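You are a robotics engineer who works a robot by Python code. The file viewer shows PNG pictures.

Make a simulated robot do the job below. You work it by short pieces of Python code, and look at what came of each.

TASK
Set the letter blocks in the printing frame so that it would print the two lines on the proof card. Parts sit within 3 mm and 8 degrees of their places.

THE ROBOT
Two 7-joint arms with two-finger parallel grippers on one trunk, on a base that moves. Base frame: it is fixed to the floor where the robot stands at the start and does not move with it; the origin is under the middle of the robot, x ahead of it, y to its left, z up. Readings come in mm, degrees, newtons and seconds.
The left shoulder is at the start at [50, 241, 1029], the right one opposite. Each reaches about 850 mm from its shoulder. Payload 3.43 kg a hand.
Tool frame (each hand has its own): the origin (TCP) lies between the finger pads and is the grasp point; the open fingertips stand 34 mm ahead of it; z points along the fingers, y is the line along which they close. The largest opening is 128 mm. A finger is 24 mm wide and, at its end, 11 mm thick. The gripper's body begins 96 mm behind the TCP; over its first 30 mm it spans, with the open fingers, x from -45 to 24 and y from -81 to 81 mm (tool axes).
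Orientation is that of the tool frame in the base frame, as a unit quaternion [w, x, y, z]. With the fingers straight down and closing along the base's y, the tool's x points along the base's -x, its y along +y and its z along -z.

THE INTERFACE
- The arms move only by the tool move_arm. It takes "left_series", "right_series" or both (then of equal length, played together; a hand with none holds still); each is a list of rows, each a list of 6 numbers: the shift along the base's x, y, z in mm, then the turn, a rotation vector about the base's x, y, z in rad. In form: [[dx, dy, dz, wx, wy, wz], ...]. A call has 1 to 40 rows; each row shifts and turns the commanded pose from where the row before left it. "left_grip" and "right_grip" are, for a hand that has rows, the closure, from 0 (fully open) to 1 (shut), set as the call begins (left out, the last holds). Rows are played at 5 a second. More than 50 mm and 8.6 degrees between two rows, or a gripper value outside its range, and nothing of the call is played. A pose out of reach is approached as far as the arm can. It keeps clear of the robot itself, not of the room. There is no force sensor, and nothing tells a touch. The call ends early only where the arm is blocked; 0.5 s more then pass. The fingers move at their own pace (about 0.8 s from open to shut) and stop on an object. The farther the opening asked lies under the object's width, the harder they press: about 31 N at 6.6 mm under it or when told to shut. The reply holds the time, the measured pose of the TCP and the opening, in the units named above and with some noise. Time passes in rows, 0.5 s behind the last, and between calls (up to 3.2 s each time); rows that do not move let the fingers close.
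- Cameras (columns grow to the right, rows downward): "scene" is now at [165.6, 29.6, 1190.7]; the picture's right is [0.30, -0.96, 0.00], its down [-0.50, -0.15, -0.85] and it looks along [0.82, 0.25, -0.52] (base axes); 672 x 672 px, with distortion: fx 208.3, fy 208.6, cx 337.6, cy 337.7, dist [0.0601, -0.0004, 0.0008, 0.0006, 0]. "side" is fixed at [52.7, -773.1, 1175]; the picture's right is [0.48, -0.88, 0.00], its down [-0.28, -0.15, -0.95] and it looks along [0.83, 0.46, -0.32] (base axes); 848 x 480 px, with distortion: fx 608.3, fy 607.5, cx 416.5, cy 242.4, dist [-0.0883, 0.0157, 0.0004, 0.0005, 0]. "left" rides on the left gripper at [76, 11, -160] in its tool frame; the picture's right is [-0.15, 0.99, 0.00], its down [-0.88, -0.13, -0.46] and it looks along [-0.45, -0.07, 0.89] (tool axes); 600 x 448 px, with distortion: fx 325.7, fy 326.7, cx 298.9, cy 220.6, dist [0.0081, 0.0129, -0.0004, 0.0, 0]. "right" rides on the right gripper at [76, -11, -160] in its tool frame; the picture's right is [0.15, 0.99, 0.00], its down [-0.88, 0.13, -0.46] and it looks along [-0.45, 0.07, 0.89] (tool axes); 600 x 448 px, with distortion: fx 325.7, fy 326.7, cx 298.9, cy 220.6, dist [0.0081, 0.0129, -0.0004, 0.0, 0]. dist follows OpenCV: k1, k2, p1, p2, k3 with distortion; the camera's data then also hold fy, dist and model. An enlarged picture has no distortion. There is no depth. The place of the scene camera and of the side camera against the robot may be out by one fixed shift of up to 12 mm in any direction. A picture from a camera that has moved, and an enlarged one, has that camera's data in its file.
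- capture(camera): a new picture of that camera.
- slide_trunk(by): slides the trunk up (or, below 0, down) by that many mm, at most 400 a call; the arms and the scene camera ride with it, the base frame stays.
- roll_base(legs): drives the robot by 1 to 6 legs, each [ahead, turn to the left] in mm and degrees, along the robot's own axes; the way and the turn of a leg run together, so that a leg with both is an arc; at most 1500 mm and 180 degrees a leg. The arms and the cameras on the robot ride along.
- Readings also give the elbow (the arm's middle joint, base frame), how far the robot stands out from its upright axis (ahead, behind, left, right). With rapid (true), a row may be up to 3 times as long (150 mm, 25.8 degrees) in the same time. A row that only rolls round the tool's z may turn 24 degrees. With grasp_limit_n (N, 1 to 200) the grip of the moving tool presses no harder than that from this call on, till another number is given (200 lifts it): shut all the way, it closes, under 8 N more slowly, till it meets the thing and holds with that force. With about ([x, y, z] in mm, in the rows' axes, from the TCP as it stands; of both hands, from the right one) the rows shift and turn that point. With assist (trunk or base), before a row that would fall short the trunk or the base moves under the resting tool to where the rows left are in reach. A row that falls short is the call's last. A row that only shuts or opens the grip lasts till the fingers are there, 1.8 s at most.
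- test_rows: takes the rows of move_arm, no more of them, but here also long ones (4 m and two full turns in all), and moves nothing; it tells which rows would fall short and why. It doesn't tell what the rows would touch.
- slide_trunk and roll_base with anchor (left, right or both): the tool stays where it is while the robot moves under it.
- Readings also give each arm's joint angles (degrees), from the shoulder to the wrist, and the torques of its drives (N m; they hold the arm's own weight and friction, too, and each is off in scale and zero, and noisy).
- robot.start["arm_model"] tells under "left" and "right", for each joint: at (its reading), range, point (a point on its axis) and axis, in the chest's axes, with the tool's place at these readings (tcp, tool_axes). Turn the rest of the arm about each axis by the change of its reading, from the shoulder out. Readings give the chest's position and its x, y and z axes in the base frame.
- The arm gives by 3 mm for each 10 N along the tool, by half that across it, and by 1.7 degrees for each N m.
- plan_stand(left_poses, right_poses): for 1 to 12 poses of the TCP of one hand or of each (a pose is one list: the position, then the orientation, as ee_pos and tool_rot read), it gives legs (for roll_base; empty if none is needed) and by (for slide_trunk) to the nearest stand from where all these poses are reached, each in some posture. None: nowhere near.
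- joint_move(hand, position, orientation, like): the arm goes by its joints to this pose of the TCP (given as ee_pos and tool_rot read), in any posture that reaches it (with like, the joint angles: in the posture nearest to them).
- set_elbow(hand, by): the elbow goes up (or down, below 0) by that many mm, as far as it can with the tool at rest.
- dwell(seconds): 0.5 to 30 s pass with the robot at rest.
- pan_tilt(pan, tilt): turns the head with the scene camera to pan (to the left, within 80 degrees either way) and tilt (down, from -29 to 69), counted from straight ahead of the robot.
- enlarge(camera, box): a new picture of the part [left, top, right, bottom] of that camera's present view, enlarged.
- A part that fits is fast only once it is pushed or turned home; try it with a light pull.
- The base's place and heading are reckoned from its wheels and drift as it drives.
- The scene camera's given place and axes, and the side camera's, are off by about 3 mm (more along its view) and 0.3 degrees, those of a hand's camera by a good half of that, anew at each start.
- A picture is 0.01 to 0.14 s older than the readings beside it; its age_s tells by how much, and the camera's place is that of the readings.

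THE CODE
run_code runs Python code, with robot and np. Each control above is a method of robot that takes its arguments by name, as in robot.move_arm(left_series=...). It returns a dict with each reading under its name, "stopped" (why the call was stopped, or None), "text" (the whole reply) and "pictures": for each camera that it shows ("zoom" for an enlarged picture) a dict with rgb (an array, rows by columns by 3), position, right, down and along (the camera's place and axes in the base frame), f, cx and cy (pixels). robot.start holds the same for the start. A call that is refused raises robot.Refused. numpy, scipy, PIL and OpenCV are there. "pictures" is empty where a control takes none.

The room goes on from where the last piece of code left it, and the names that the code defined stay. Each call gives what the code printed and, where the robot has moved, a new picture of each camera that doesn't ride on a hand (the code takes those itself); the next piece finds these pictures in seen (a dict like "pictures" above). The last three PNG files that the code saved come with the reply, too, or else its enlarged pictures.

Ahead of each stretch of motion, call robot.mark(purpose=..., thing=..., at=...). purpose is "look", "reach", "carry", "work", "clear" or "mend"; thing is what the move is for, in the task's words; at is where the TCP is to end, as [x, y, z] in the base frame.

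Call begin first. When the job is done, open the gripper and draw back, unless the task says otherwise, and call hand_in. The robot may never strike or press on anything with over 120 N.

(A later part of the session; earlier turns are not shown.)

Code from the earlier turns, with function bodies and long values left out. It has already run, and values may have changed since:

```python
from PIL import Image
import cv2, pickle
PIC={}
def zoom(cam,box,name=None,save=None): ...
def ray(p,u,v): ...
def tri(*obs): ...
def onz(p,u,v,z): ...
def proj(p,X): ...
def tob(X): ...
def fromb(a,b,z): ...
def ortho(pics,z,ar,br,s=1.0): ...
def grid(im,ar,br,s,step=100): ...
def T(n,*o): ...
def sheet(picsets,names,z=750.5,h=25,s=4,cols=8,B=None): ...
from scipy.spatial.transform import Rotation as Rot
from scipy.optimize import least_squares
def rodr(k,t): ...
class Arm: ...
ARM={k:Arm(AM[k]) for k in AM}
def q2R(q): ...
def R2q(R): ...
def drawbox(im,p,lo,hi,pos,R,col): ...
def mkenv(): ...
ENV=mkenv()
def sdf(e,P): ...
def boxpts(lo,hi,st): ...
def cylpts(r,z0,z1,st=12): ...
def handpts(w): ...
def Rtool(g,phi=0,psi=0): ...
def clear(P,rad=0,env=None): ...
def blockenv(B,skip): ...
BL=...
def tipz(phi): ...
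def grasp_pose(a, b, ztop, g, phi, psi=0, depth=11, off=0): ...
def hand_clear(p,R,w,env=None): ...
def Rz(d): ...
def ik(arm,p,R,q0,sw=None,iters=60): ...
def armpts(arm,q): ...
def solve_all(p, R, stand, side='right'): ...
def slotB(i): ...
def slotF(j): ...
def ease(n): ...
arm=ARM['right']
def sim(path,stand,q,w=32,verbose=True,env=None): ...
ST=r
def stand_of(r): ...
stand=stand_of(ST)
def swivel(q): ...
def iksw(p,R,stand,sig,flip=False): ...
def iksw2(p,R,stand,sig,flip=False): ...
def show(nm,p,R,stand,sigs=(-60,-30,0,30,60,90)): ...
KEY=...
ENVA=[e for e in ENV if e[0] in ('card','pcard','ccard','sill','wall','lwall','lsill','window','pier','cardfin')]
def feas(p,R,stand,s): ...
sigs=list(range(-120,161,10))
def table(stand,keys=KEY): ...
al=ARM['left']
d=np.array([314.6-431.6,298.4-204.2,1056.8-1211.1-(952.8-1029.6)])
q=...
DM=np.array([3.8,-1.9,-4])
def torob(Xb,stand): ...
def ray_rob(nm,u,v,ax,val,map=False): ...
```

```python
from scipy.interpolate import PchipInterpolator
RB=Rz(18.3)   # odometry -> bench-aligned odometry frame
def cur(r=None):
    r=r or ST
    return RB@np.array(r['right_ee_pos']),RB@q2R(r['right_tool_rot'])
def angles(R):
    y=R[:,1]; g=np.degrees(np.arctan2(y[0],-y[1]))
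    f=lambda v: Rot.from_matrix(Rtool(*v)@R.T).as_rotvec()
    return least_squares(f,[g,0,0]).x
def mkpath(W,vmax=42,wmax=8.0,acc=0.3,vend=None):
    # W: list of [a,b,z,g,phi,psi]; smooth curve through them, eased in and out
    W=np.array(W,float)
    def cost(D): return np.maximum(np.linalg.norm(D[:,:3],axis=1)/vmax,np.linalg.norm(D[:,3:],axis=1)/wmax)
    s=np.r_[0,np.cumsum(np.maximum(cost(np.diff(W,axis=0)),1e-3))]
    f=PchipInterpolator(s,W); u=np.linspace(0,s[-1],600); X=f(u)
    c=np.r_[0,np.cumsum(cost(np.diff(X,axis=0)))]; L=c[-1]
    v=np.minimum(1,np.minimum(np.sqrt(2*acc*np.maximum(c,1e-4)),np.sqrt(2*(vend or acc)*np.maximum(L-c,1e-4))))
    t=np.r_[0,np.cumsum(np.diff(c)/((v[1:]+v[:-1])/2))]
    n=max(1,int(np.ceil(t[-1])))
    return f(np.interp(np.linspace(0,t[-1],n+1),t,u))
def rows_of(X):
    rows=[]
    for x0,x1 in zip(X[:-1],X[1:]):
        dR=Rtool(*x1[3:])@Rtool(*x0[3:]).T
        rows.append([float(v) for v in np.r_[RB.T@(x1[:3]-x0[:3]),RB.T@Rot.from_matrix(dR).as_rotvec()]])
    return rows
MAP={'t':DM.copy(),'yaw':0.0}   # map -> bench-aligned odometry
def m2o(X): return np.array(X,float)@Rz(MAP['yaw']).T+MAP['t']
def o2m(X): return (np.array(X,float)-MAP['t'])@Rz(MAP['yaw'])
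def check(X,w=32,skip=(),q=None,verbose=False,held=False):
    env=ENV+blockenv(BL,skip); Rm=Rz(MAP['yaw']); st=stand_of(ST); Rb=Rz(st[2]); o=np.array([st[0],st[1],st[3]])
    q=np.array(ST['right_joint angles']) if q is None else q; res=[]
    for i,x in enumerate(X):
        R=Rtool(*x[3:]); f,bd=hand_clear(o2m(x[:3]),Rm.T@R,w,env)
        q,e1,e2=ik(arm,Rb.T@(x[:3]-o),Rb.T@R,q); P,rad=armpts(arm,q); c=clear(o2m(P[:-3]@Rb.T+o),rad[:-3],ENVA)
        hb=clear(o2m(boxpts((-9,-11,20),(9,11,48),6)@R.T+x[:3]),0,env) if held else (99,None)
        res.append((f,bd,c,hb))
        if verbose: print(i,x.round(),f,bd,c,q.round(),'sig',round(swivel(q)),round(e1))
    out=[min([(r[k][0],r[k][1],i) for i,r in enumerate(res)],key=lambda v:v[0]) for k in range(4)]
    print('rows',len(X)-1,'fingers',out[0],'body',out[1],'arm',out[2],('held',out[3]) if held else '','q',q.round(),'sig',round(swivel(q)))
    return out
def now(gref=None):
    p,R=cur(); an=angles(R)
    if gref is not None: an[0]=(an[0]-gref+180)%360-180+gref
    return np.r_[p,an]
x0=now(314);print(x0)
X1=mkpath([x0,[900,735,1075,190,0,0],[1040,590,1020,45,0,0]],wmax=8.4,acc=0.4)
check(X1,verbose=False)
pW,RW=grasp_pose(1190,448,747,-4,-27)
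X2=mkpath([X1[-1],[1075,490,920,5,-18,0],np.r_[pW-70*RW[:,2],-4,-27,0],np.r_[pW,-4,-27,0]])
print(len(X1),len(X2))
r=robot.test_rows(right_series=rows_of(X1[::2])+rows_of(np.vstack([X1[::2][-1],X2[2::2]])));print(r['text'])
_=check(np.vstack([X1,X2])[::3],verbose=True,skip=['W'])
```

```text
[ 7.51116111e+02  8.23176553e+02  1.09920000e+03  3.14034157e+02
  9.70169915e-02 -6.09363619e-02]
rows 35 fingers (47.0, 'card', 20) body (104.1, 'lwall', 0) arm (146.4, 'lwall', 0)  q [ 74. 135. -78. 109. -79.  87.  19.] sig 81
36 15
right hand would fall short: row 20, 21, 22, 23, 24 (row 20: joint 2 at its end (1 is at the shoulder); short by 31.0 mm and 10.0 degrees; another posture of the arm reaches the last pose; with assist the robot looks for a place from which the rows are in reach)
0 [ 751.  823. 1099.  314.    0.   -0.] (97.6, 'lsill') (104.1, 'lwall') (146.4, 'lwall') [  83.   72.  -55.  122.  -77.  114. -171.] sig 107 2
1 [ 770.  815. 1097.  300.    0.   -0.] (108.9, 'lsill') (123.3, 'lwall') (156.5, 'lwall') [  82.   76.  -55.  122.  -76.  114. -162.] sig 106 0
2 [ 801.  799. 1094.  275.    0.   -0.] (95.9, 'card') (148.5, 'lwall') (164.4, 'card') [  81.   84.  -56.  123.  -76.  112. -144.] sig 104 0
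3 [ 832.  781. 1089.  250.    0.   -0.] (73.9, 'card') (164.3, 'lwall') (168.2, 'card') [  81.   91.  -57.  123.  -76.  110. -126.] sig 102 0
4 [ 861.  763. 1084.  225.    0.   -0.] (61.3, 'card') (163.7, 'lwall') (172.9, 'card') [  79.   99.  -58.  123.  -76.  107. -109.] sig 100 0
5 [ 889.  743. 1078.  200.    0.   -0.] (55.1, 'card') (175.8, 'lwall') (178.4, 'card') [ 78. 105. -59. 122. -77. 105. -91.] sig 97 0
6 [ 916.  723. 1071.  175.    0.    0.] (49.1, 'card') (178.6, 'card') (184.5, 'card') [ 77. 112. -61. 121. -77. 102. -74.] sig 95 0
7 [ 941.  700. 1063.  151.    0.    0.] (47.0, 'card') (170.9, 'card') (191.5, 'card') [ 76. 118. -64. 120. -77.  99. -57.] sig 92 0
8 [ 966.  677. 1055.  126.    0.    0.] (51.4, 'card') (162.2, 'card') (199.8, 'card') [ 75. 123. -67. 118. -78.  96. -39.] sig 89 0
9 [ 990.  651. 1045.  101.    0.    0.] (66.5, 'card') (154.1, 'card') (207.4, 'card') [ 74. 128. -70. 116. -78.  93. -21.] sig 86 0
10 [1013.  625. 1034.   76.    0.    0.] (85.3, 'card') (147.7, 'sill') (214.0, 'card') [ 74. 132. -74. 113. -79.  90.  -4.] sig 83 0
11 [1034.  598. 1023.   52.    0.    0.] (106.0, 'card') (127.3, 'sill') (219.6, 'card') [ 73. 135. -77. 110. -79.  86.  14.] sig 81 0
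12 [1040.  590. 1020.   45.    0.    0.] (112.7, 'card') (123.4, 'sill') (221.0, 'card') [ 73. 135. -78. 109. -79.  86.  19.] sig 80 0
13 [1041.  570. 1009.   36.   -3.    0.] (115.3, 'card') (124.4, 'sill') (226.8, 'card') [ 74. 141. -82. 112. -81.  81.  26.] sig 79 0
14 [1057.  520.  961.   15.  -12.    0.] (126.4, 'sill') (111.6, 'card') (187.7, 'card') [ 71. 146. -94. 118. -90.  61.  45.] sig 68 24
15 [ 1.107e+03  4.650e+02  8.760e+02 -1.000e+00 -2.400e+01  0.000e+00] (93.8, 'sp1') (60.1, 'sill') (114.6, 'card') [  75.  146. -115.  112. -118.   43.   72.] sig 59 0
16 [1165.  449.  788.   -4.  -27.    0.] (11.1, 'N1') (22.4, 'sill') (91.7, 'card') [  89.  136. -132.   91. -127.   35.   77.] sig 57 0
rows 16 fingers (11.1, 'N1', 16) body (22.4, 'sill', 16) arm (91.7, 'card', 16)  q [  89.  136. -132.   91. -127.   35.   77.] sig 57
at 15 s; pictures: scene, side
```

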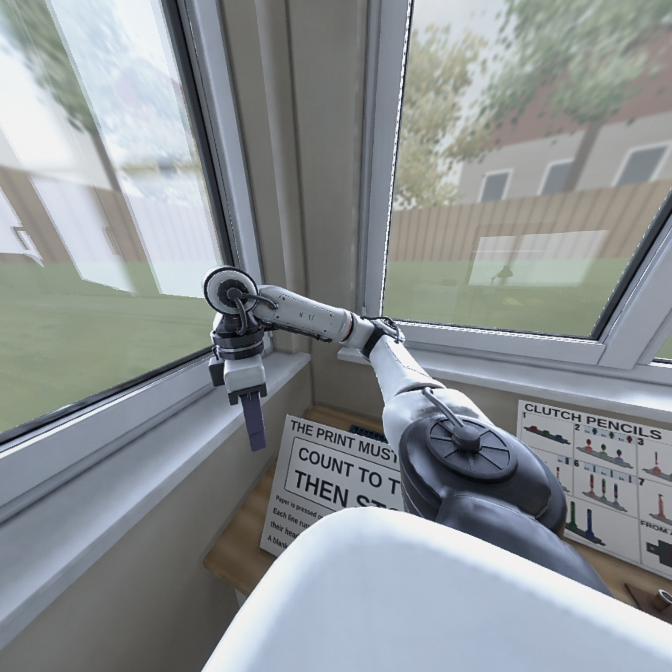

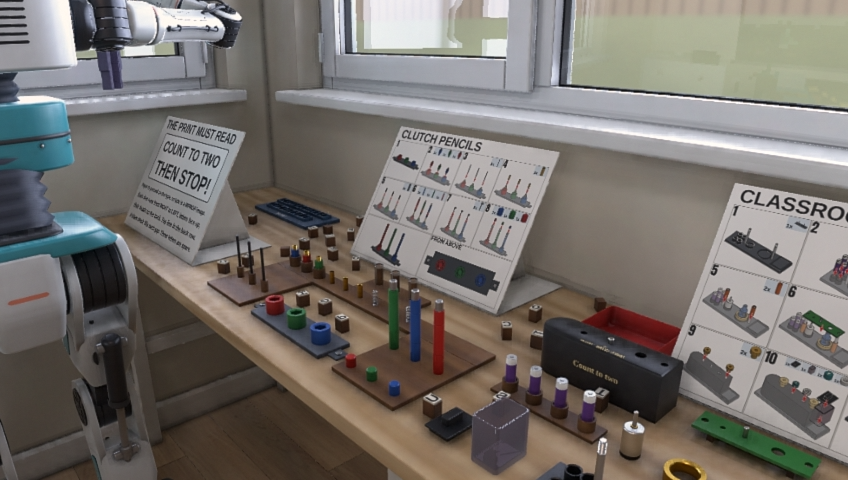

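```python
def rob_rows(dlist,n):
    W=np.array([np.r_[d,0,0,0] for d in dlist],float); X=mkpath(W)
    Rh=Rz(ST['robot x, y, heading'][2]); return [[float(v) for v in np.r_[Rh@(b[:3]-a[:3]),0,0,0]] for a,b in zip(X[:-1],X[1:])],X
Lr,XL=rob_rows([[0,0,0],[-40,30,-250],[-215,50,-470]],0)
print(len(Lr)); print(robot.test_rows(left_series=Lr)['text'])
q=np.array(ST['left_joint angles']);p0,R0_,_,_=al.fk(q)
for x in XL[1::2]:
    q,e1,e2=ik(al,p0+x[:3],R0_,q);print(x[:3].round(),q.round(),round(e1),al.fk(q)[2][3].round())
print('bin',[tob(onz('rh1',u,v,z)) for u,v,z in [(378,225,0),(410,212,0),(436,287,400),(468,287,400),(436,314,400)]])
# right arm from the new stand
stand2=(412,560,60,1210)
def simq(X,st,q,every=3,w=32,skip=()):
    Rb=Rz(st[2]); o=np.array([st[0],st[1],st[3]])
    for i,x in enumerate(X):
        q,e1,e2=ik(arm,Rb.T@(x[:3]-o),Rb.T@Rtool(*x[3:]),q)
        if i%every==0 or i==len(X)-1:
            P,rad=armpts(arm,q); print(i,x.round().astype(int),q.round(),'sig',round(swivel(q)),round(e1),clear(o2m(P[:-3]@Rb.T+o),rad[:-3],ENVA))
    return q
pB,RBt=grasp_pose(slotB(10)[0]+4,slotB(10)[1]-2,756,-1.4,-27)
pO,RO=grasp_pose(1156,329,747,-52,-28)
pB11,RB11=grasp_pose(slotB(11)[0]+4,slotB(11)[1]-2,756,-91.4,-28)
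X=mkpath([[1040,590,1020,45,0,0],[1075,490,920,5,-18,0],np.r_[pW-70*RW[:,2],-4,-27,0],np.r_[pW,-4,-27,0],np.r_[pW+[-30,0,50],-4,-27,0],np.r_[pB+[0,0,40],-1.4,-27,0],np.r_[pB,-1.4,-27,0],np.r_[pB+[-10,0,50],-1.4,-27,0],np.r_[pO-70*RO[:,2],-52,-28,0],np.r_[pO,-52,-28,0],np.r_[pO-70*RO[:,2],-52,-28,0],np.r_[pB11,-91.4,-28,0]])
q0,_=iksw2(X[0,:3],Rtool(45),stand2,90)
_=simq(X,stand2,q0)
```

```text
17
every row is in reach
[-0.  1. -6.] [  93.   76.  -75.  133.  102. -102.   58.] 0 [143. 537.   9.]
[ -2.   7. -52.] [ 87.  79. -80. 135.  95. -96.  56.] 0 [129. 542.  -1.]
[ -12.   16. -129.] [ 77.  82. -87. 136.  81. -84.  54.] 0 [112. 545. -13.]
[ -28.   25. -207.] [ 67.  82. -95. 133.  68. -72.  55.] 0 [108. 545. -26.]
[ -52.   33. -283.] [  58.   79. -103.  128.   55.  -61.   59.] 0 [114. 542. -45.]
[ -93.   40. -351.] [  49.   76. -109.  122.   42.  -51.   66.] 0 [118. 537. -67.]
[-146.   45. -410.] [  39.   71. -113.  115.   26.  -43.   78.] 0 [118. 529. -96.]
[-197.   49. -455.] [  29.   67. -113.  107.   12.  -38.   90.] 0 [ 112.  518. -126.]
[-215.   50. -470.] [  25.   65. -113.  105.    7.  -37.   94.] 0 [ 107.  514. -137.]
bin [array([ 71.4, 908.3,   0. ]), array([ 42.1, 767. ,   0. ]), array([ -8.5, 835.1, 400. ]), array([-72.1, 751.7, 400. ]), array([-114.8,  888.7,  400. ])]
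0 [1040  590 1020   45    0    0] [ 53.  97. -48. 103. -85.  94.  23.] sig 90 0 (201.8, 'card')
3 [1042  568 1008   35   -4    0] [ 52. 105. -53. 108. -83.  84.  31.] sig 82 0 (224.0, 'card')
6 [1059  516  957   13  -13    0] [ 49. 115. -68. 114. -92.  61.  52.] sig 68 0 (189.0, 'card')
9 [1114  461  867   -2  -25    0] [  45.  110.  -85.  108. -119.   42.   83.] sig 54 0 (111.9, 'card')
12 [1172  449  770   -4  -27    0] [  43.   93.  -93.   84. -124.   30.   88.] sig 46 0 (97.2, 'card')
15 [1135  518  816   -3  -27    0] [  47.   95.  -87.   99. -129.   46.   93.] sig 59 0 (88.1, 'card')
18 [1129  642  816   -2  -27    0] [  53.   78.  -81.   93. -130.   61.   93.] sig 75 0 (82.6, 'card')
21 [1127  731  780   -1  -27    0] [  55.   61.  -80.   77. -132.   64.   92.] sig 83 0 (58.8, 'card')
24 [1118  662  827  -13  -27    0] [  55.   73.  -79.   92. -130.   72.  102.] sig 81 0 (80.4, 'card')
27 [1119  538  828  -32  -28    0] [  50.   87.  -80.   97. -125.   70.  116.] sig 70 0 (91.5, 'card')
30 [1123  414  828  -48  -28    0] [  45.   98.  -85.   96. -118.   62.  123.] sig 57 0 (107.1, 'card')
33 [1144  343  772  -52  -28    0] [  41.   94.  -94.   81. -113.   47.  121.] sig 43 0 (96.0, 'sill')
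36 [1126  426  827  -55  -28    0] [  47.   95.  -84.   92. -116.   67.  126.] sig 60 0 (110.1, 'sill')
39 [1129  550  817  -66  -28    0] [  54.   73.  -77.   76. -116.   85.  135.] sig 78 0 (85.3, 'sill')
42 [1136  672  797  -80  -28    0] [  63.   42.  -76.   34. -118.   90.  135.] sig 91 0 (49.6, 'card')
45 [1143  760  777  -91  -28    0] [  69.   23.  -74.    4. -122.   88.  134.] sig -82 50 (50.3, 'card')
46 [1143  766  775  -91  -28    0] [  69.   22.  -73.    4. -123.   88.  135.] sig -81 55 (50.5, 'card')
at 15 s; pictures: scene, side
```

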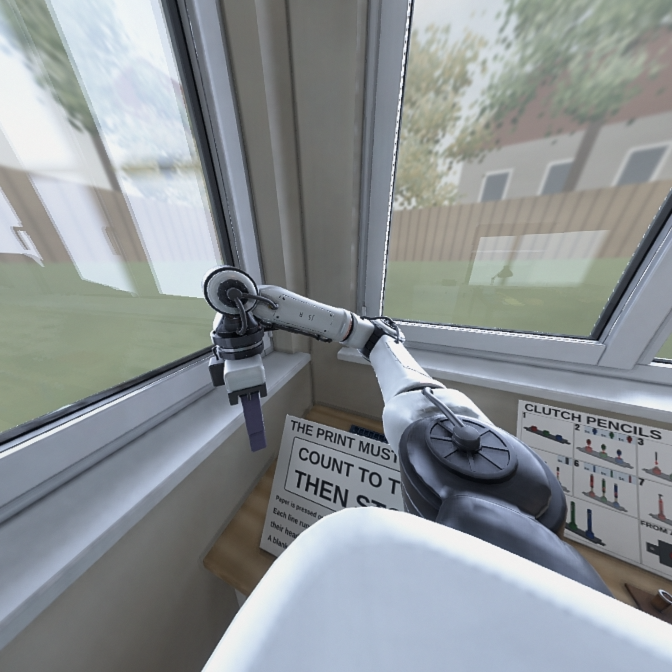

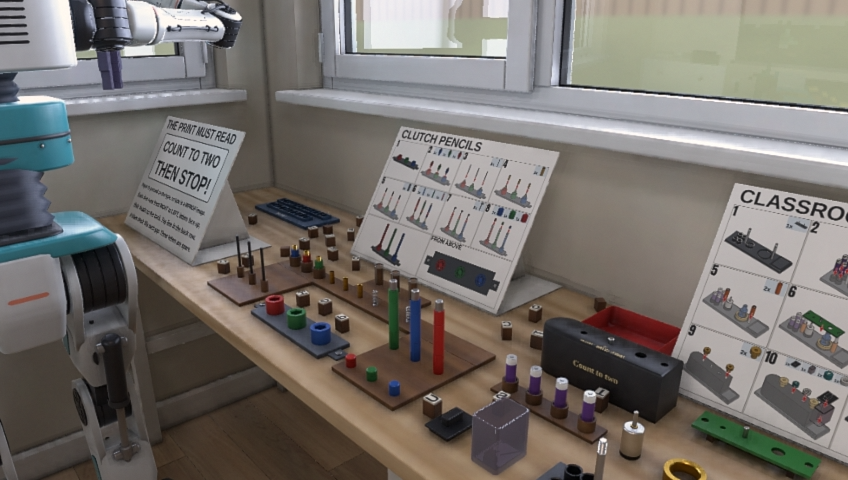

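```python
z=zoom('right',[360,190,500,330],'bin','a.png')
T('bin hinge/pedal',('scene',150,605),('rh1',436,222))
T('bin lid centre',('scene',72,537),('rh1',436,287))
T('bin lid centre',('scene',85,545),('rh0',505,310)) 
Lr,XL=rob_rows([[0,0,0],[-60,35,-260],[-310,45,-520]],0)
print(len(Lr)); print(robot.test_rows(left_series=Lr)['text'])
q=np.array(ST['left_joint angles']);p0,R0_,_,_=al.fk(q)
for x in XL[1::2]:
    q,e1,e2=ik(al,p0+x[:3],R0_,q);print(x[:3].round(),q.round(),round(e1),al.fk(q)[2][3].round())
```

```text
bin hinge/pedal [172.3 684.4  28.8] [-51.3 703.9  28.8] [2.2, 2.2]
bin lid centre [206.9 820.7 359.7] [-61.3 844.2 359.7] [11.8, 11.8]
bin lid centre [192.7 887.3 228.3] [-95.7 902.9 228.3] [14.4, 14.4]
19
every row is in reach
[-0.  1. -6.] [  93.   76.  -75.  133.  102. -102.   58.] 0 [143. 537.   9.]
[ -4.   9. -54.] [ 87.  80. -80. 135.  95. -95.  56.] 0 [126. 542.  -1.]
[ -18.   21. -132.] [ 76.  84. -88. 137.  81. -83.  54.] 0 [103. 547. -12.]
[ -41.   31. -210.] [ 66.  84. -96. 135.  66. -71.  55.] 0 [ 95. 548. -22.]
[ -71.   36. -285.] [  57.   81. -104.  130.   52.  -59.   60.] 0 [102. 545. -40.]
[-115.   40. -354.] [  48.   77. -111.  123.   37.  -50.   70.] 0 [111. 539. -65.]
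[-170.   43. -414.] [  37.   71. -114.  116.   20.  -43.   83.] 0 [114. 529. -99.]
[-232.   44. -467.] [  24.   65. -115.  106.    3.  -39.   98.] 0 [ 104.  514. -139.]
[-289.   45. -507.] [  13.   59. -113.   96.  -10.  -37.  110.] 0 [  83.  497. -173.]
[-310.   45. -520.] [  10.   57. -112.   92.  -15.  -36.  114.] 0 [  73.  490. -185.]
at 15 s; pictures: scene, side, a.png
```

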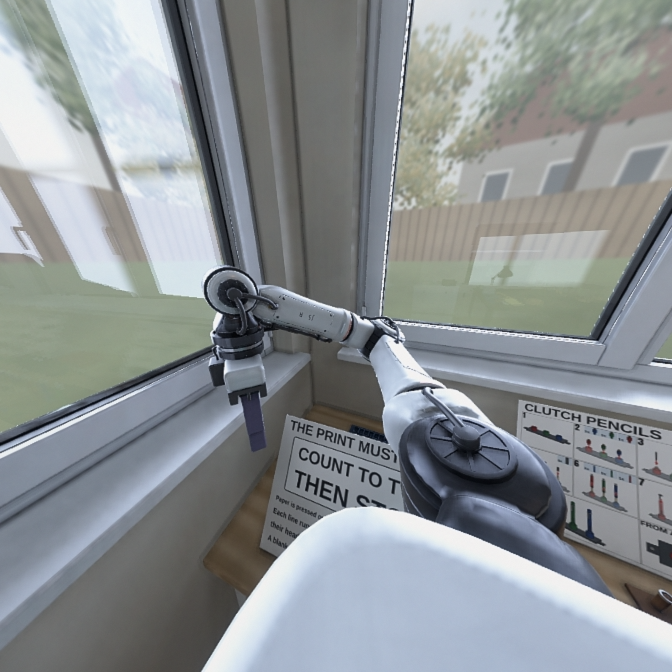

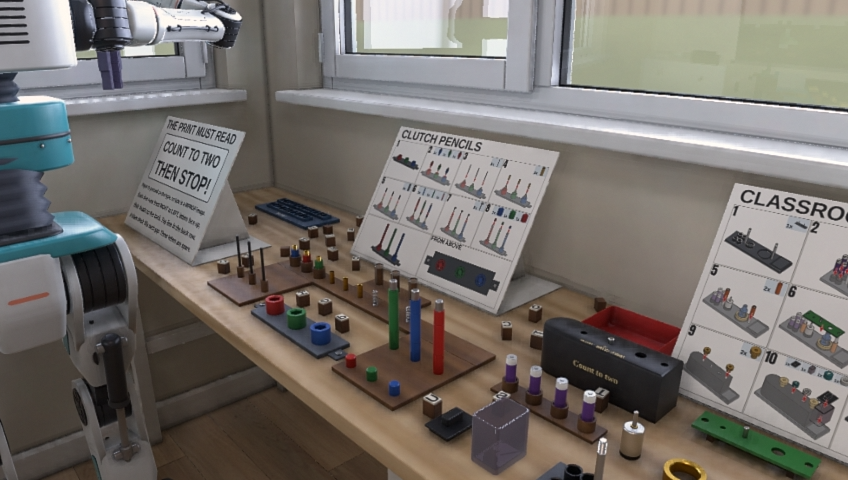

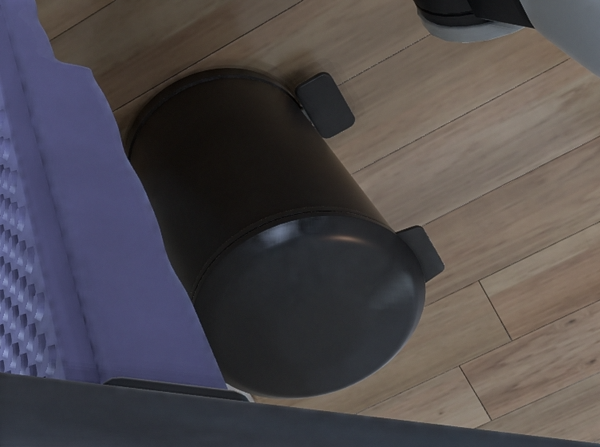

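```python
qs=np.array(ST['left_joint angles'])
qt=np.array([-35,14,-10,80,30,-42,60.])
pt,Rt,P,_=al.fk(qt);print(pt.round(),P[3].round(),P[5].round(),Rt.round(2))
for t in np.linspace(0,1,9):
    pp,RR,P,_=al.fk(qs+(qt-qs)*t); print(pp.round(),P[3].round(),P[5].round(),'ext60',[round(v[0]*.866+v[1]*.5) for v in (pp,P[3],P[5])])
```

```text
[  84.  220. -718.] [-107.  313. -258.] [  82.  281. -490.] [[-0.41 -0.91  0.01]
 [-0.88  0.39 -0.26]
 [ 0.23 -0.12 -0.97]]
[ 314.  298. -154.] [145. 537.  11.] [314. 298.  82.] ext60 [420, 394, 421]
[ 367.  259. -192.] [182. 521. -22.] [357. 285.  42.] ext60 [447, 418, 451]
[ 409.  216. -242.] [203. 502. -72.] [390. 274. -13.] ext60 [463, 427, 475]
[ 437.  180. -303.] [ 202.  478. -132.] [410. 266. -85.] ext60 [468, 413, 488]
[ 445.  157. -376.] [ 175.  450. -193.] [ 410.  264. -169.] ext60 [464, 376, 487]
[ 425.  152. -465.] [ 124.  419. -244.] [ 382.  266. -262.] ext60 [444, 317, 464]
[ 365.  165. -562.] [  54.  386. -275.] [ 320.  272. -357.] ext60 [399, 240, 413]
[ 252.  191. -655.] [ -26.  350. -281.] [ 219.  278. -439.] ext60 [314, 152, 329]
[  84.  220. -718.] [-107.  313. -258.] [  82.  281. -490.] ext60 [183, 64, 211]
at 15 s; pictures: none, as the robot has not moved
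```

```python
x0=now(314)
X1=mkpath([x0,[875,765,1085,190,0,0],[1000,690,1055,70,0,0]],wmax=8.4,acc=0.4)
check(X1)
Rr=rows_of(X1); n=len(Rr)
Wl=np.array([[0,0,0],[-70,35,-260],[-440,55,-500]],float); f=PchipInterpolator([0,0.4,1],Wl); t=np.linspace(0,1,n+1); XL=f(t*t*(3-2*t))
Rh=Rz(ST['robot x, y, heading'][2]); Lr=[[float(v) for v in np.r_[Rh@(b-a),0,0,0]] for a,b in zip(XL[:-1],XL[1:])]
t=robot.test_rows(left_series=Lr,right_series=Rr)['text'];print(t)
if 'every row' in t:
    robot.mark(purpose="reach", thing="letter block W", at=list((RB.T@X1[-1,:3]).round()))
    ST=robot.move_arm(left_series=Lr,right_series=Rr); print(ST['text'])
    print(now(70).round(1),swivel(np.array(ST['right_joint angles'])))
    r=robot.capture(camera='right');PIC['rh2']=r['pictures']['right'];PIC['rh2']['ST']=ST;Image.fromarray(PIC['rh2']['rgb']).resize((1200,896),Image.BICUBIC).save('a.png')
```

```text
rows 32 fingers (51.9, 'card', 24) body (104.1, 'lwall', 0) arm (146.4, 'lwall', 0)  q [ 76. 119. -67. 110. -80.  97.  12.] sig 90
every row is in reach
t: 21.9
left_ee_pos: [177.0, 322.3, 557.4]
left_tool_rot: [0.0, -0.582, 0.813, -0.001]
left_gripper_width: 127.8
left_joint angles: [-5.5, 54.7, -115.0, 88.0, -38.0, -44.3, 135.0]
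left_joint torques: [-1.08, 10.54, -2.29, 2.82, 0.14, 0.01, 0.07]
left_elbow: [101.5, 506.5, 1018.9]
right_ee_pos: [1168.0, 339.2, 1056.0]
right_tool_rot: [-0.002, 0.899, 0.437, -0.001]
right_gripper_width: 32.0
right_joint angles: [71.9, 120.1, -65.9, 109.5, -78.6, 94.7, 11.2]
right_joint torques: [-0.6, 4.24, 6.64, -1.37, -0.08, -0.1, 0.03]
right_elbow: [1014.4, 83.1, 1266.1]
left joints allow a turn about the tool's z of: [320.0, -140.0]
right joints allow a turn about the tool's z of: [160.0, -180.0]
trunk travel left (down, up): [-382.0, 19.0]
robot x, y, heading: [550.1, 325.1, 71.1]
stands out: [311.0, 280.0, 552.0, 650.0]
chest position: [549.5, 327.8, 1211.2]
chest axes: [[0.3253, 0.9456, 0.0], [-0.9456, 0.3253, 0.0], [0.0, 0.0, 1.0]]
head pan, tilt: [-69.9, 22.1]
[1.0024e+03 6.8880e+02 1.0560e+03 7.0100e+01 0.0000e+00 3.0000e-01] 87.62152450505035
at 22 s; pictures: scene, side, a.png
```

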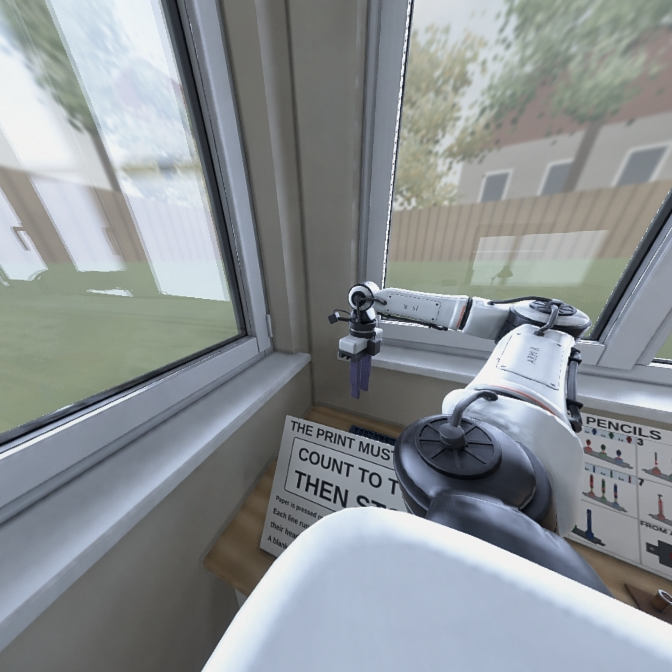

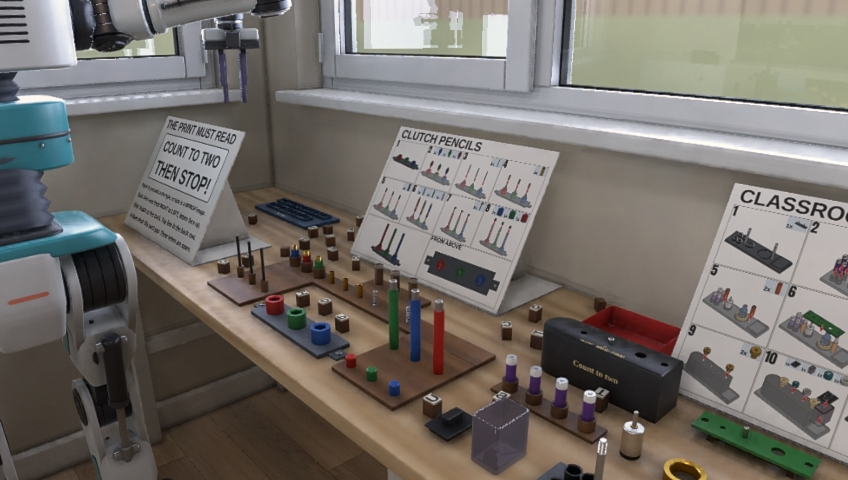

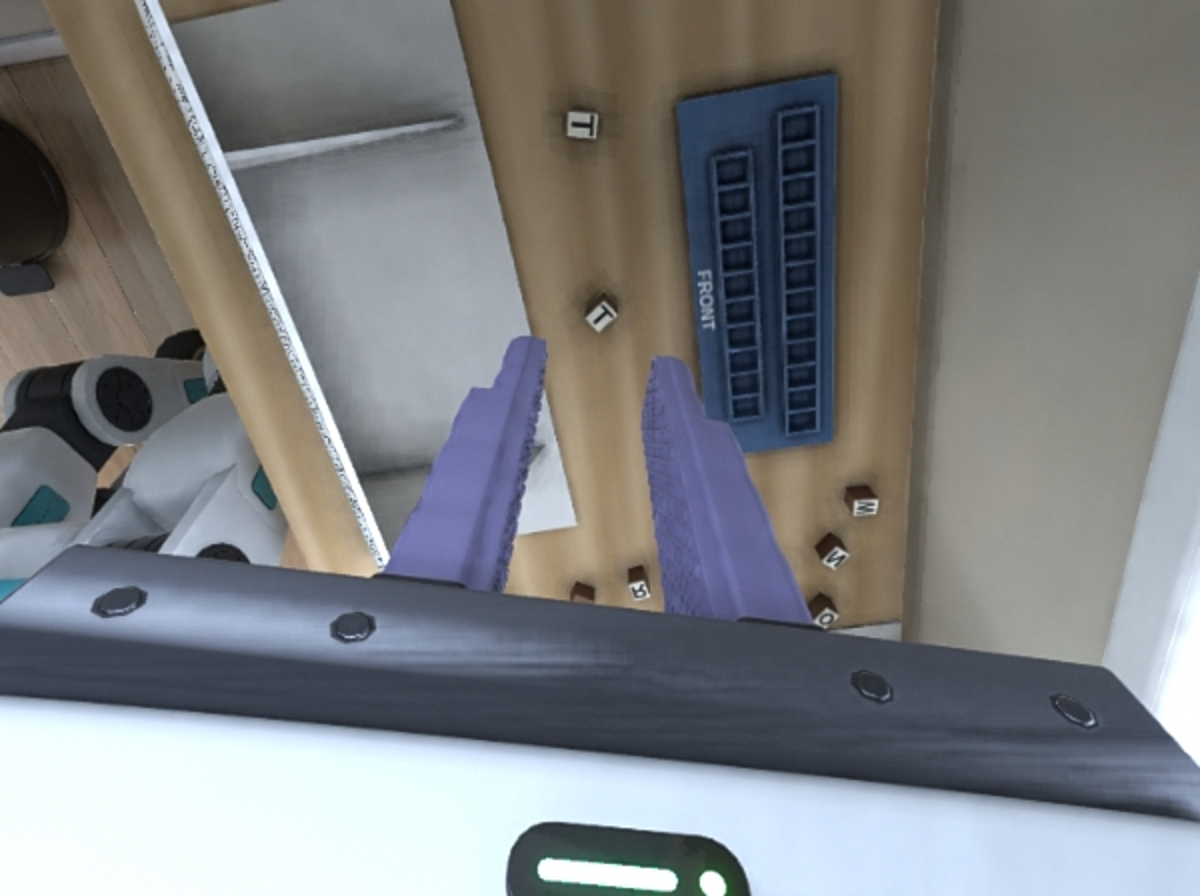

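```python
def shot(box=None,name=None):
    p=robot.capture(camera='right')['pictures']['right'] if box is None else robot.enlarge(camera='right',box=[int(round(v)) for v in box])['pictures']['zoom']
    p=dict(p); p['ST']=ST
    if name: PIC[name]=p
    return p
p1=shot([310,30,450,135],'fr1');p2=shot([310,120,450,230],'fr2');p3=shot([230,45,390,175],'fr3');p4=shot([350,230,500,330],'fr4')
ar=(1050,1180);br=(490,790)
im=ortho([PIC['rh2'],p1,p2],741,ar,br,5.0)
Image.fromarray(grid(im,ar,br,5.0,20)).save('a.png')
Image.fromarray(np.hstack([p1['rgb'],p3['rgb']]) if p1['rgb'].shape[0]==p3['rgb'].shape[0] else p1['rgb']).save('b.png')
ar=(880,1280);br=(280,900)
im=ortho([PIC['rh2'],p1,p2,p3,p4],747,ar,br,2.0)
Image.fromarray(grid(im,ar,br,2.0,50)).save('c.png')
```

```text
at 22 s; pictures: a.png, b.png, c.png
```

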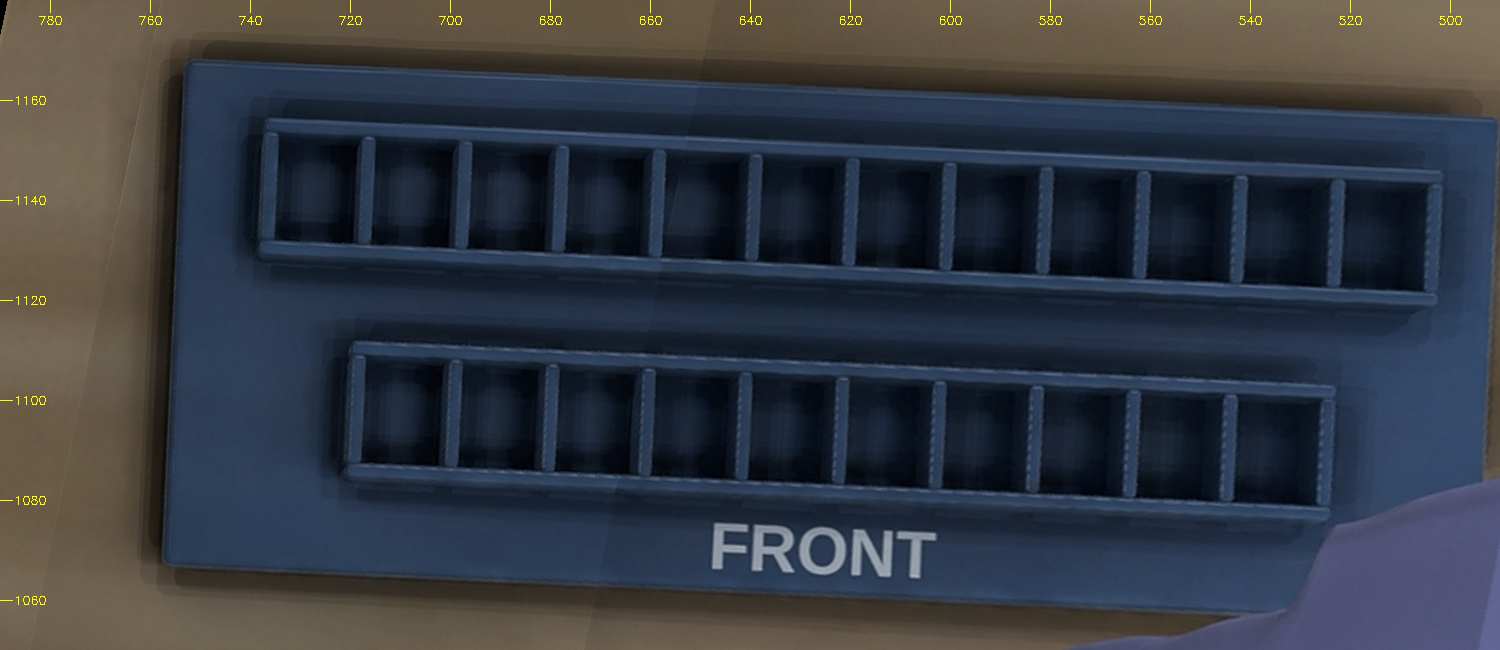

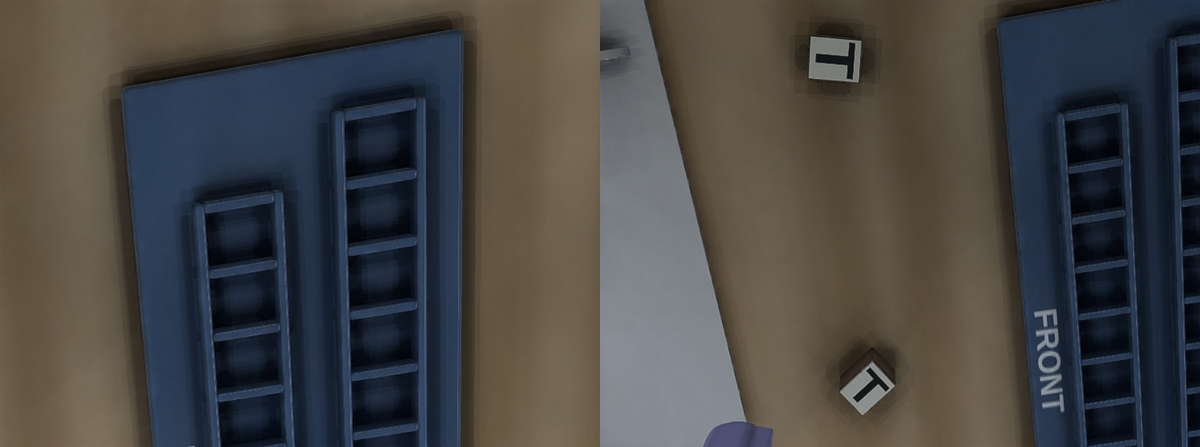

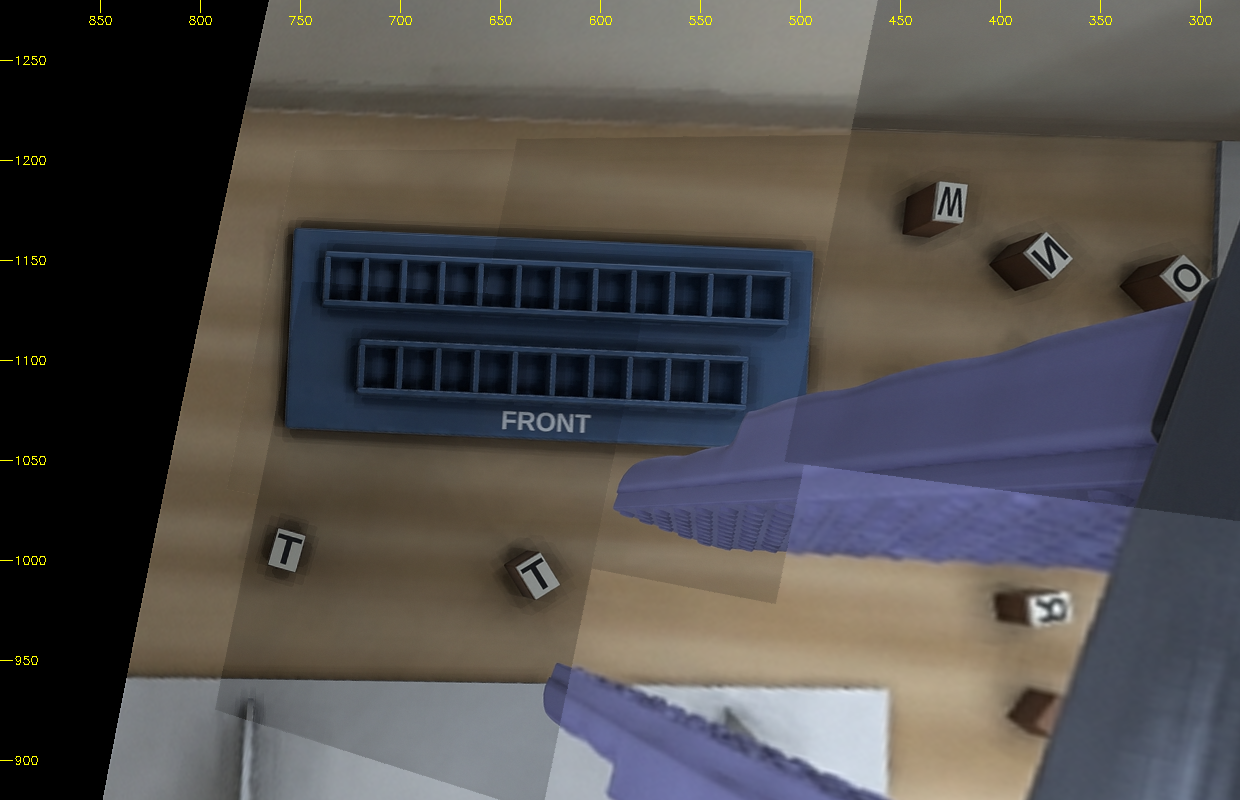

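```python
from scipy.ndimage import map_coordinates, gaussian_filter
def projb(p,Xb): return proj(p,np.atleast_2d(Xb)@RB)   # bench-aligned points
def gray(p,ch=None):
    k='g%s'%ch
    if k not in p:
        im=p['rgb'].astype(np.float32); g=im.mean(2) if ch is None else im[...,ch]
        p[k]=gaussian_filter(np.log(g+12),0.8)
    return p[k]
def seg(P0,P1,nb,step=1.5,trim=1.5):
    P0=np.array(P0,float);P1=np.array(P1,float);L=np.linalg.norm(P1-P0);t=np.arange(trim,L-trim+1e-6,step)/L
    return np.hstack([P0+(P1-P0)*t[:,None],np.tile((P1-P0)/L,(len(t),1)),np.tile(nb,(len(t),1))])
FG=dict(pitch=19.45,wall=2.4,depth=21.2,gap=44.0)
def frame_edges(G):
    S=[];pt,w,d=G['pitch'],G['wall'],G['depth']
    for u0,n in ((G['gap']/2,12),(-G['gap']/2,10)):
        for i in range(n):
            v=(i-(n-1)/2)*pt;h=(pt-w)/2
            S+=[seg((u0-d/2,v+h,0),(u0+d/2,v+h,0),(0,1,0),3,3),seg((u0-d/2,v-h,0),(u0+d/2,v-h,0),(0,-1,0),3,3),
                seg((u0+d/2,v-h,0),(u0+d/2,v+h,0),(1,0,0),3,2.5),seg((u0-d/2,v-h,0),(u0-d/2,v+h,0),(-1,0,0),3,2.5)]
    return np.vstack(S)
def place(S,R,t): return np.hstack([S[:,:3]@R.T+t,S[:,3:6]@R.T,S[:,6:]@R.T])
def search(p,S,rng_mm,okfun=None,ming=0.02,ch=None,sign=True):
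    uv=projb(p,S[:,:3]);tg=projb(p,S[:,:3]+S[:,3:6])-uv;nb=projb(p,S[:,:3]+S[:,6:])-uv
    n=np.stack([-tg[:,1],tg[:,0]],1);n/=np.linalg.norm(n,axis=1)[:,None];sc=(n*nb).sum(1);n*=np.sign(sc)[:,None];sc=np.abs(sc)
    ppm=p['f']/np.median((S[:,:3]@RB-p['position'])@p['along'])
    r=max(2.0,rng_mm*ppm);o=np.arange(-r-1,r+1.01,0.5)
    tn=np.stack([n[:,1],-n[:,0]],1);g=gray(p,ch);H,Wd=g.shape;V=0
    for k in (-0.5,0,0.5):
        Q=uv[:,None]+o[None,:,None]*n[:,None]+(k*ppm*tn)[:,None]
        V=V+map_coordinates(g,[Q[...,1],Q[...,0]],order=1,mode='nearest')/3
    D=(V[:,2:]-V[:,:-2]);D=D if sign else np.abs(D);oo=o[1:-1];j=D[:,1:-1].argmax(1)+1;ii=np.arange(len(j))
    a,b,c=D[ii,j-1],D[ii,j],D[ii,j+1];off=oo[j]+0.5*np.clip(0.5*(a-c)/np.minimum(a-2*b+c,-1e-9),-1,1)
    E=uv+off[:,None]*n
    ok=(b>ming)&(b>=a)&(b>=c)&(uv[:,0]>r+2)&(uv[:,0]<Wd-r-3)&(uv[:,1]>r+2)&(uv[:,1]<H-r-3)
    if okfun is not None:
        def col(Q): return np.stack([map_coordinates(p['rgb'][...,k].astype(np.float32),[Q[:,1],Q[:,0]],order=1,mode='nearest') for k in range(3)],1)
        ok&=okfun(col(E+n*max(1.5,0.7*ppm)),col(E-n*max(1.5,0.7*ppm)))
    return E,n,ok,ppm
def isblue(c): return (c[:,2]>1.45*c[:,0])&(c[:,1]>1.18*c[:,0])
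okframe=lambda a,b: isblue(a)&(b[:,2]>1.1*b[:,0])&(b[:,1]>1.02*b[:,0])
def fit(model,x0,pics,ranges=(4,2,1,0.7),okfun=None,free=None,prior=None,ming=0.02,ch=None,sign=True,vis=None):
    x=np.array(x0,float);free=list(range(len(x))) if free is None else free
    for rg in ranges:
        M=[]
        for p in pics:
            S=model(x);E,n,ok,ppm=search(p,S,rg,okfun,ming,ch,sign)
            if vis is not None: ok&=vis(p,S)
            M.append((E,n,ok,ppm))
        def res(v):
            y=x.copy();y[free]=v;S=model(y)
            r=[(((projb(p,S[ok,:3])-E[ok])*n[ok]).sum(1)/ppm) for p,(E,n,ok,ppm) in zip(pics,M) if ok.any()]
            r.append((v-np.array(x0,float)[free])*(0.003 if prior is None else np.array(prior)[free]))
            return np.concatenate(r)
        s=least_squares(res,x[free],loss='cauchy',f_scale=max(0.12,rg/6));x[free]=s.x
    r=s.fun[:-len(free)]
    return x,dict(n=len(r),med=round(float(np.median(np.abs(r))),3) if len(r) else None,M=M)
def frame_model(x,G=None):
    if len(x)>4: G=dict(pitch=x[4],wall=x[5],depth=x[6],gap=x[7])
    if G is None: S=FE
    else:
        S=FE.copy(); S[:,0]=FI[:,0]*G['gap']/2+FI[:,1]*G['depth']/2+FI[:,2]; S[:,1]=FI[:,3]*G['pitch']+FI[:,4]*(G['pitch']-G['wall'])/2+FI[:,5]
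    return place(S,Rz(x[3]),x[:3])
def setFE():
    global FE,FI
    FE=frame_edges(FG); row=np.sign(FE[:,0]); k=np.floor(FE[:,1]/FG['pitch']-FE[:,7]*0.1)+0.5
    FI=np.stack([row,FE[:,6],0*row,k,FE[:,7],0*row],1)
    FI[:,2]=FE[:,0]-(FI[:,0]*FG['gap']/2+FI[:,1]*FG['depth']/2);FI[:,5]=FE[:,1]-(FI[:,3]*FG['pitch']+FI[:,4]*(FG['pitch']-FG['wall'])/2)
setFE()
def overlay(p,S,M=None,s=1,im=None,col=(255,0,0)):
    im=cv2.resize(p['rgb'],None,fx=s,fy=s,interpolation=cv2.INTER_CUBIC) if im is None else im
    uv=projb(p,S[:,:3])
    for i,q in enumerate(uv):
        c=col if (M is None or M[2][i]) else (120,120,120)
        if np.all(np.abs(q)<5000): cv2.circle(im,tuple(int((v*s+(s-1)/2)*16) for v in q),12,c,-1,cv2.LINE_AA,4)
    return im
x,inf=fit(frame_model,[1115.3,620.3,741,-2.5,19.45,2.4,21.2,44],[p1,p2],ranges=(2,1,0.7),okfun=okframe,free=[0,1,3,4,5,6,7]);print(x.round(2),inf['n'],inf['med'])
Image.fromarray(overlay(p1,frame_model(x),inf['M'][0],2)).save('a.png')
FMAP=np.array([1114.4,644.4,745,-1.4])
def setmap(F):
    MAP['yaw']=F[3]-FMAP[3]; MAP['t']=np.array(F[:3])-Rz(MAP['yaw'])@FMAP[:3]
FR=x[:4].copy();setmap(FR);print(MAP)
st=stand_of(ST);print('robot in map',o2m([st[0],st[1],0]),st[2]-MAP['yaw'])
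print('T5',o2m([1005,757,747]),'T2',o2m([992,632,747]),'W',o2m([1179,425,747]))
```

```text
[1115.9   620.88  741.     -2.57   19.39    2.8    21.65   43.77] 521 0.043
{'t': array([-11.42120539,  -0.63641232,  -4.        ]), 'yaw': np.float64(-1.1694875530248794)}
robot in map [420.24424507 493.11631248   4.        ] 90.48553364250466
T5 [1000.74612679  778.22374016  751.        ] T2 [990.30008364 652.98444848 751.        ] W [1181.48599865  449.84423606  751.        ]
at 22 s; pictures: a.png
```

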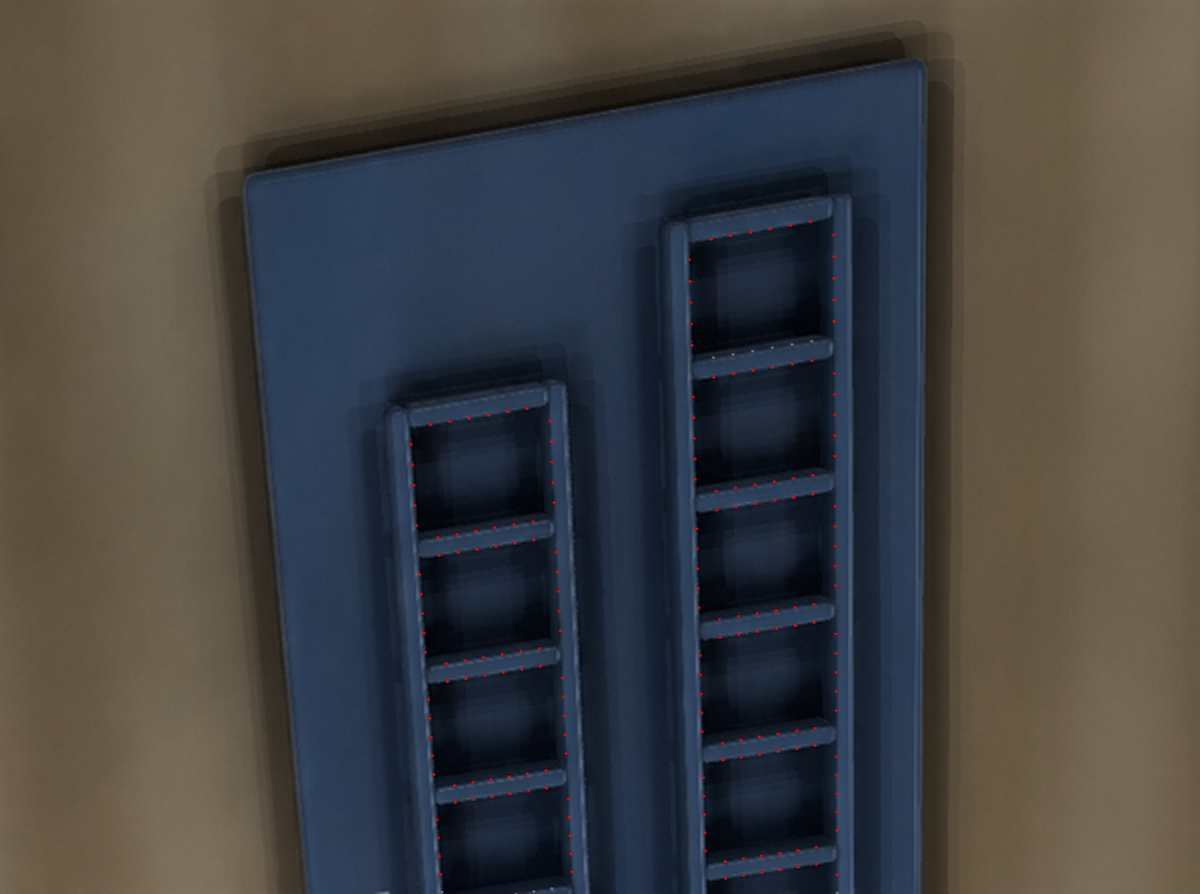

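```python
BL['T5']=(1001,778,-11);BL['W']=(1182,450,-3)
robot.mark(purpose="reach", thing="letter block W", at=list((RB.T@np.array([1030,440,1056])).round()))
ST=robot.roll_base(legs=[[75,0],[0,-30.5]]); print(ST['stopped']); print(ST['text'][-420:])
print(now(40).round(1),stand_of(ST))
p0=shot(None,'rh3');Image.fromarray(p0['rgb']).resize((1200,896),Image.BICUBIC).save('a.png')
```

```text
None
, -65.8, 109.6, -78.6, 94.7, 11.1]
right_joint torques: [-0.79, 4.5, 6.54, -1.58, -0.1, 0.01, -0.02]
right_elbow: [854.9, -46.3, 1262.2]
trunk travel left (down, up): [-383.0, 18.0]
robot x, y, heading: [574.5, 395.2, 40.7]
stands out: [311.0, 280.0, 553.0, 649.0]
chest position: [572.7, 394.9, 1210.2]
chest axes: [[0.7554, 0.6553, -0.0002], [-0.6553, 0.7554, 0.0], [0.0001, 0.0001, 1.0]]
head pan, tilt: [-69.9, 22.1]
[ 1.0277e+03  4.4270e+02  1.0555e+03  4.0100e+01 -0.0000e+00  1.0000e-01] (np.float64(419.7), np.float64(554.8), np.float64(59.24122721976737), np.float64(1210.2))
at 25 s; pictures: scene, side, a.png
```

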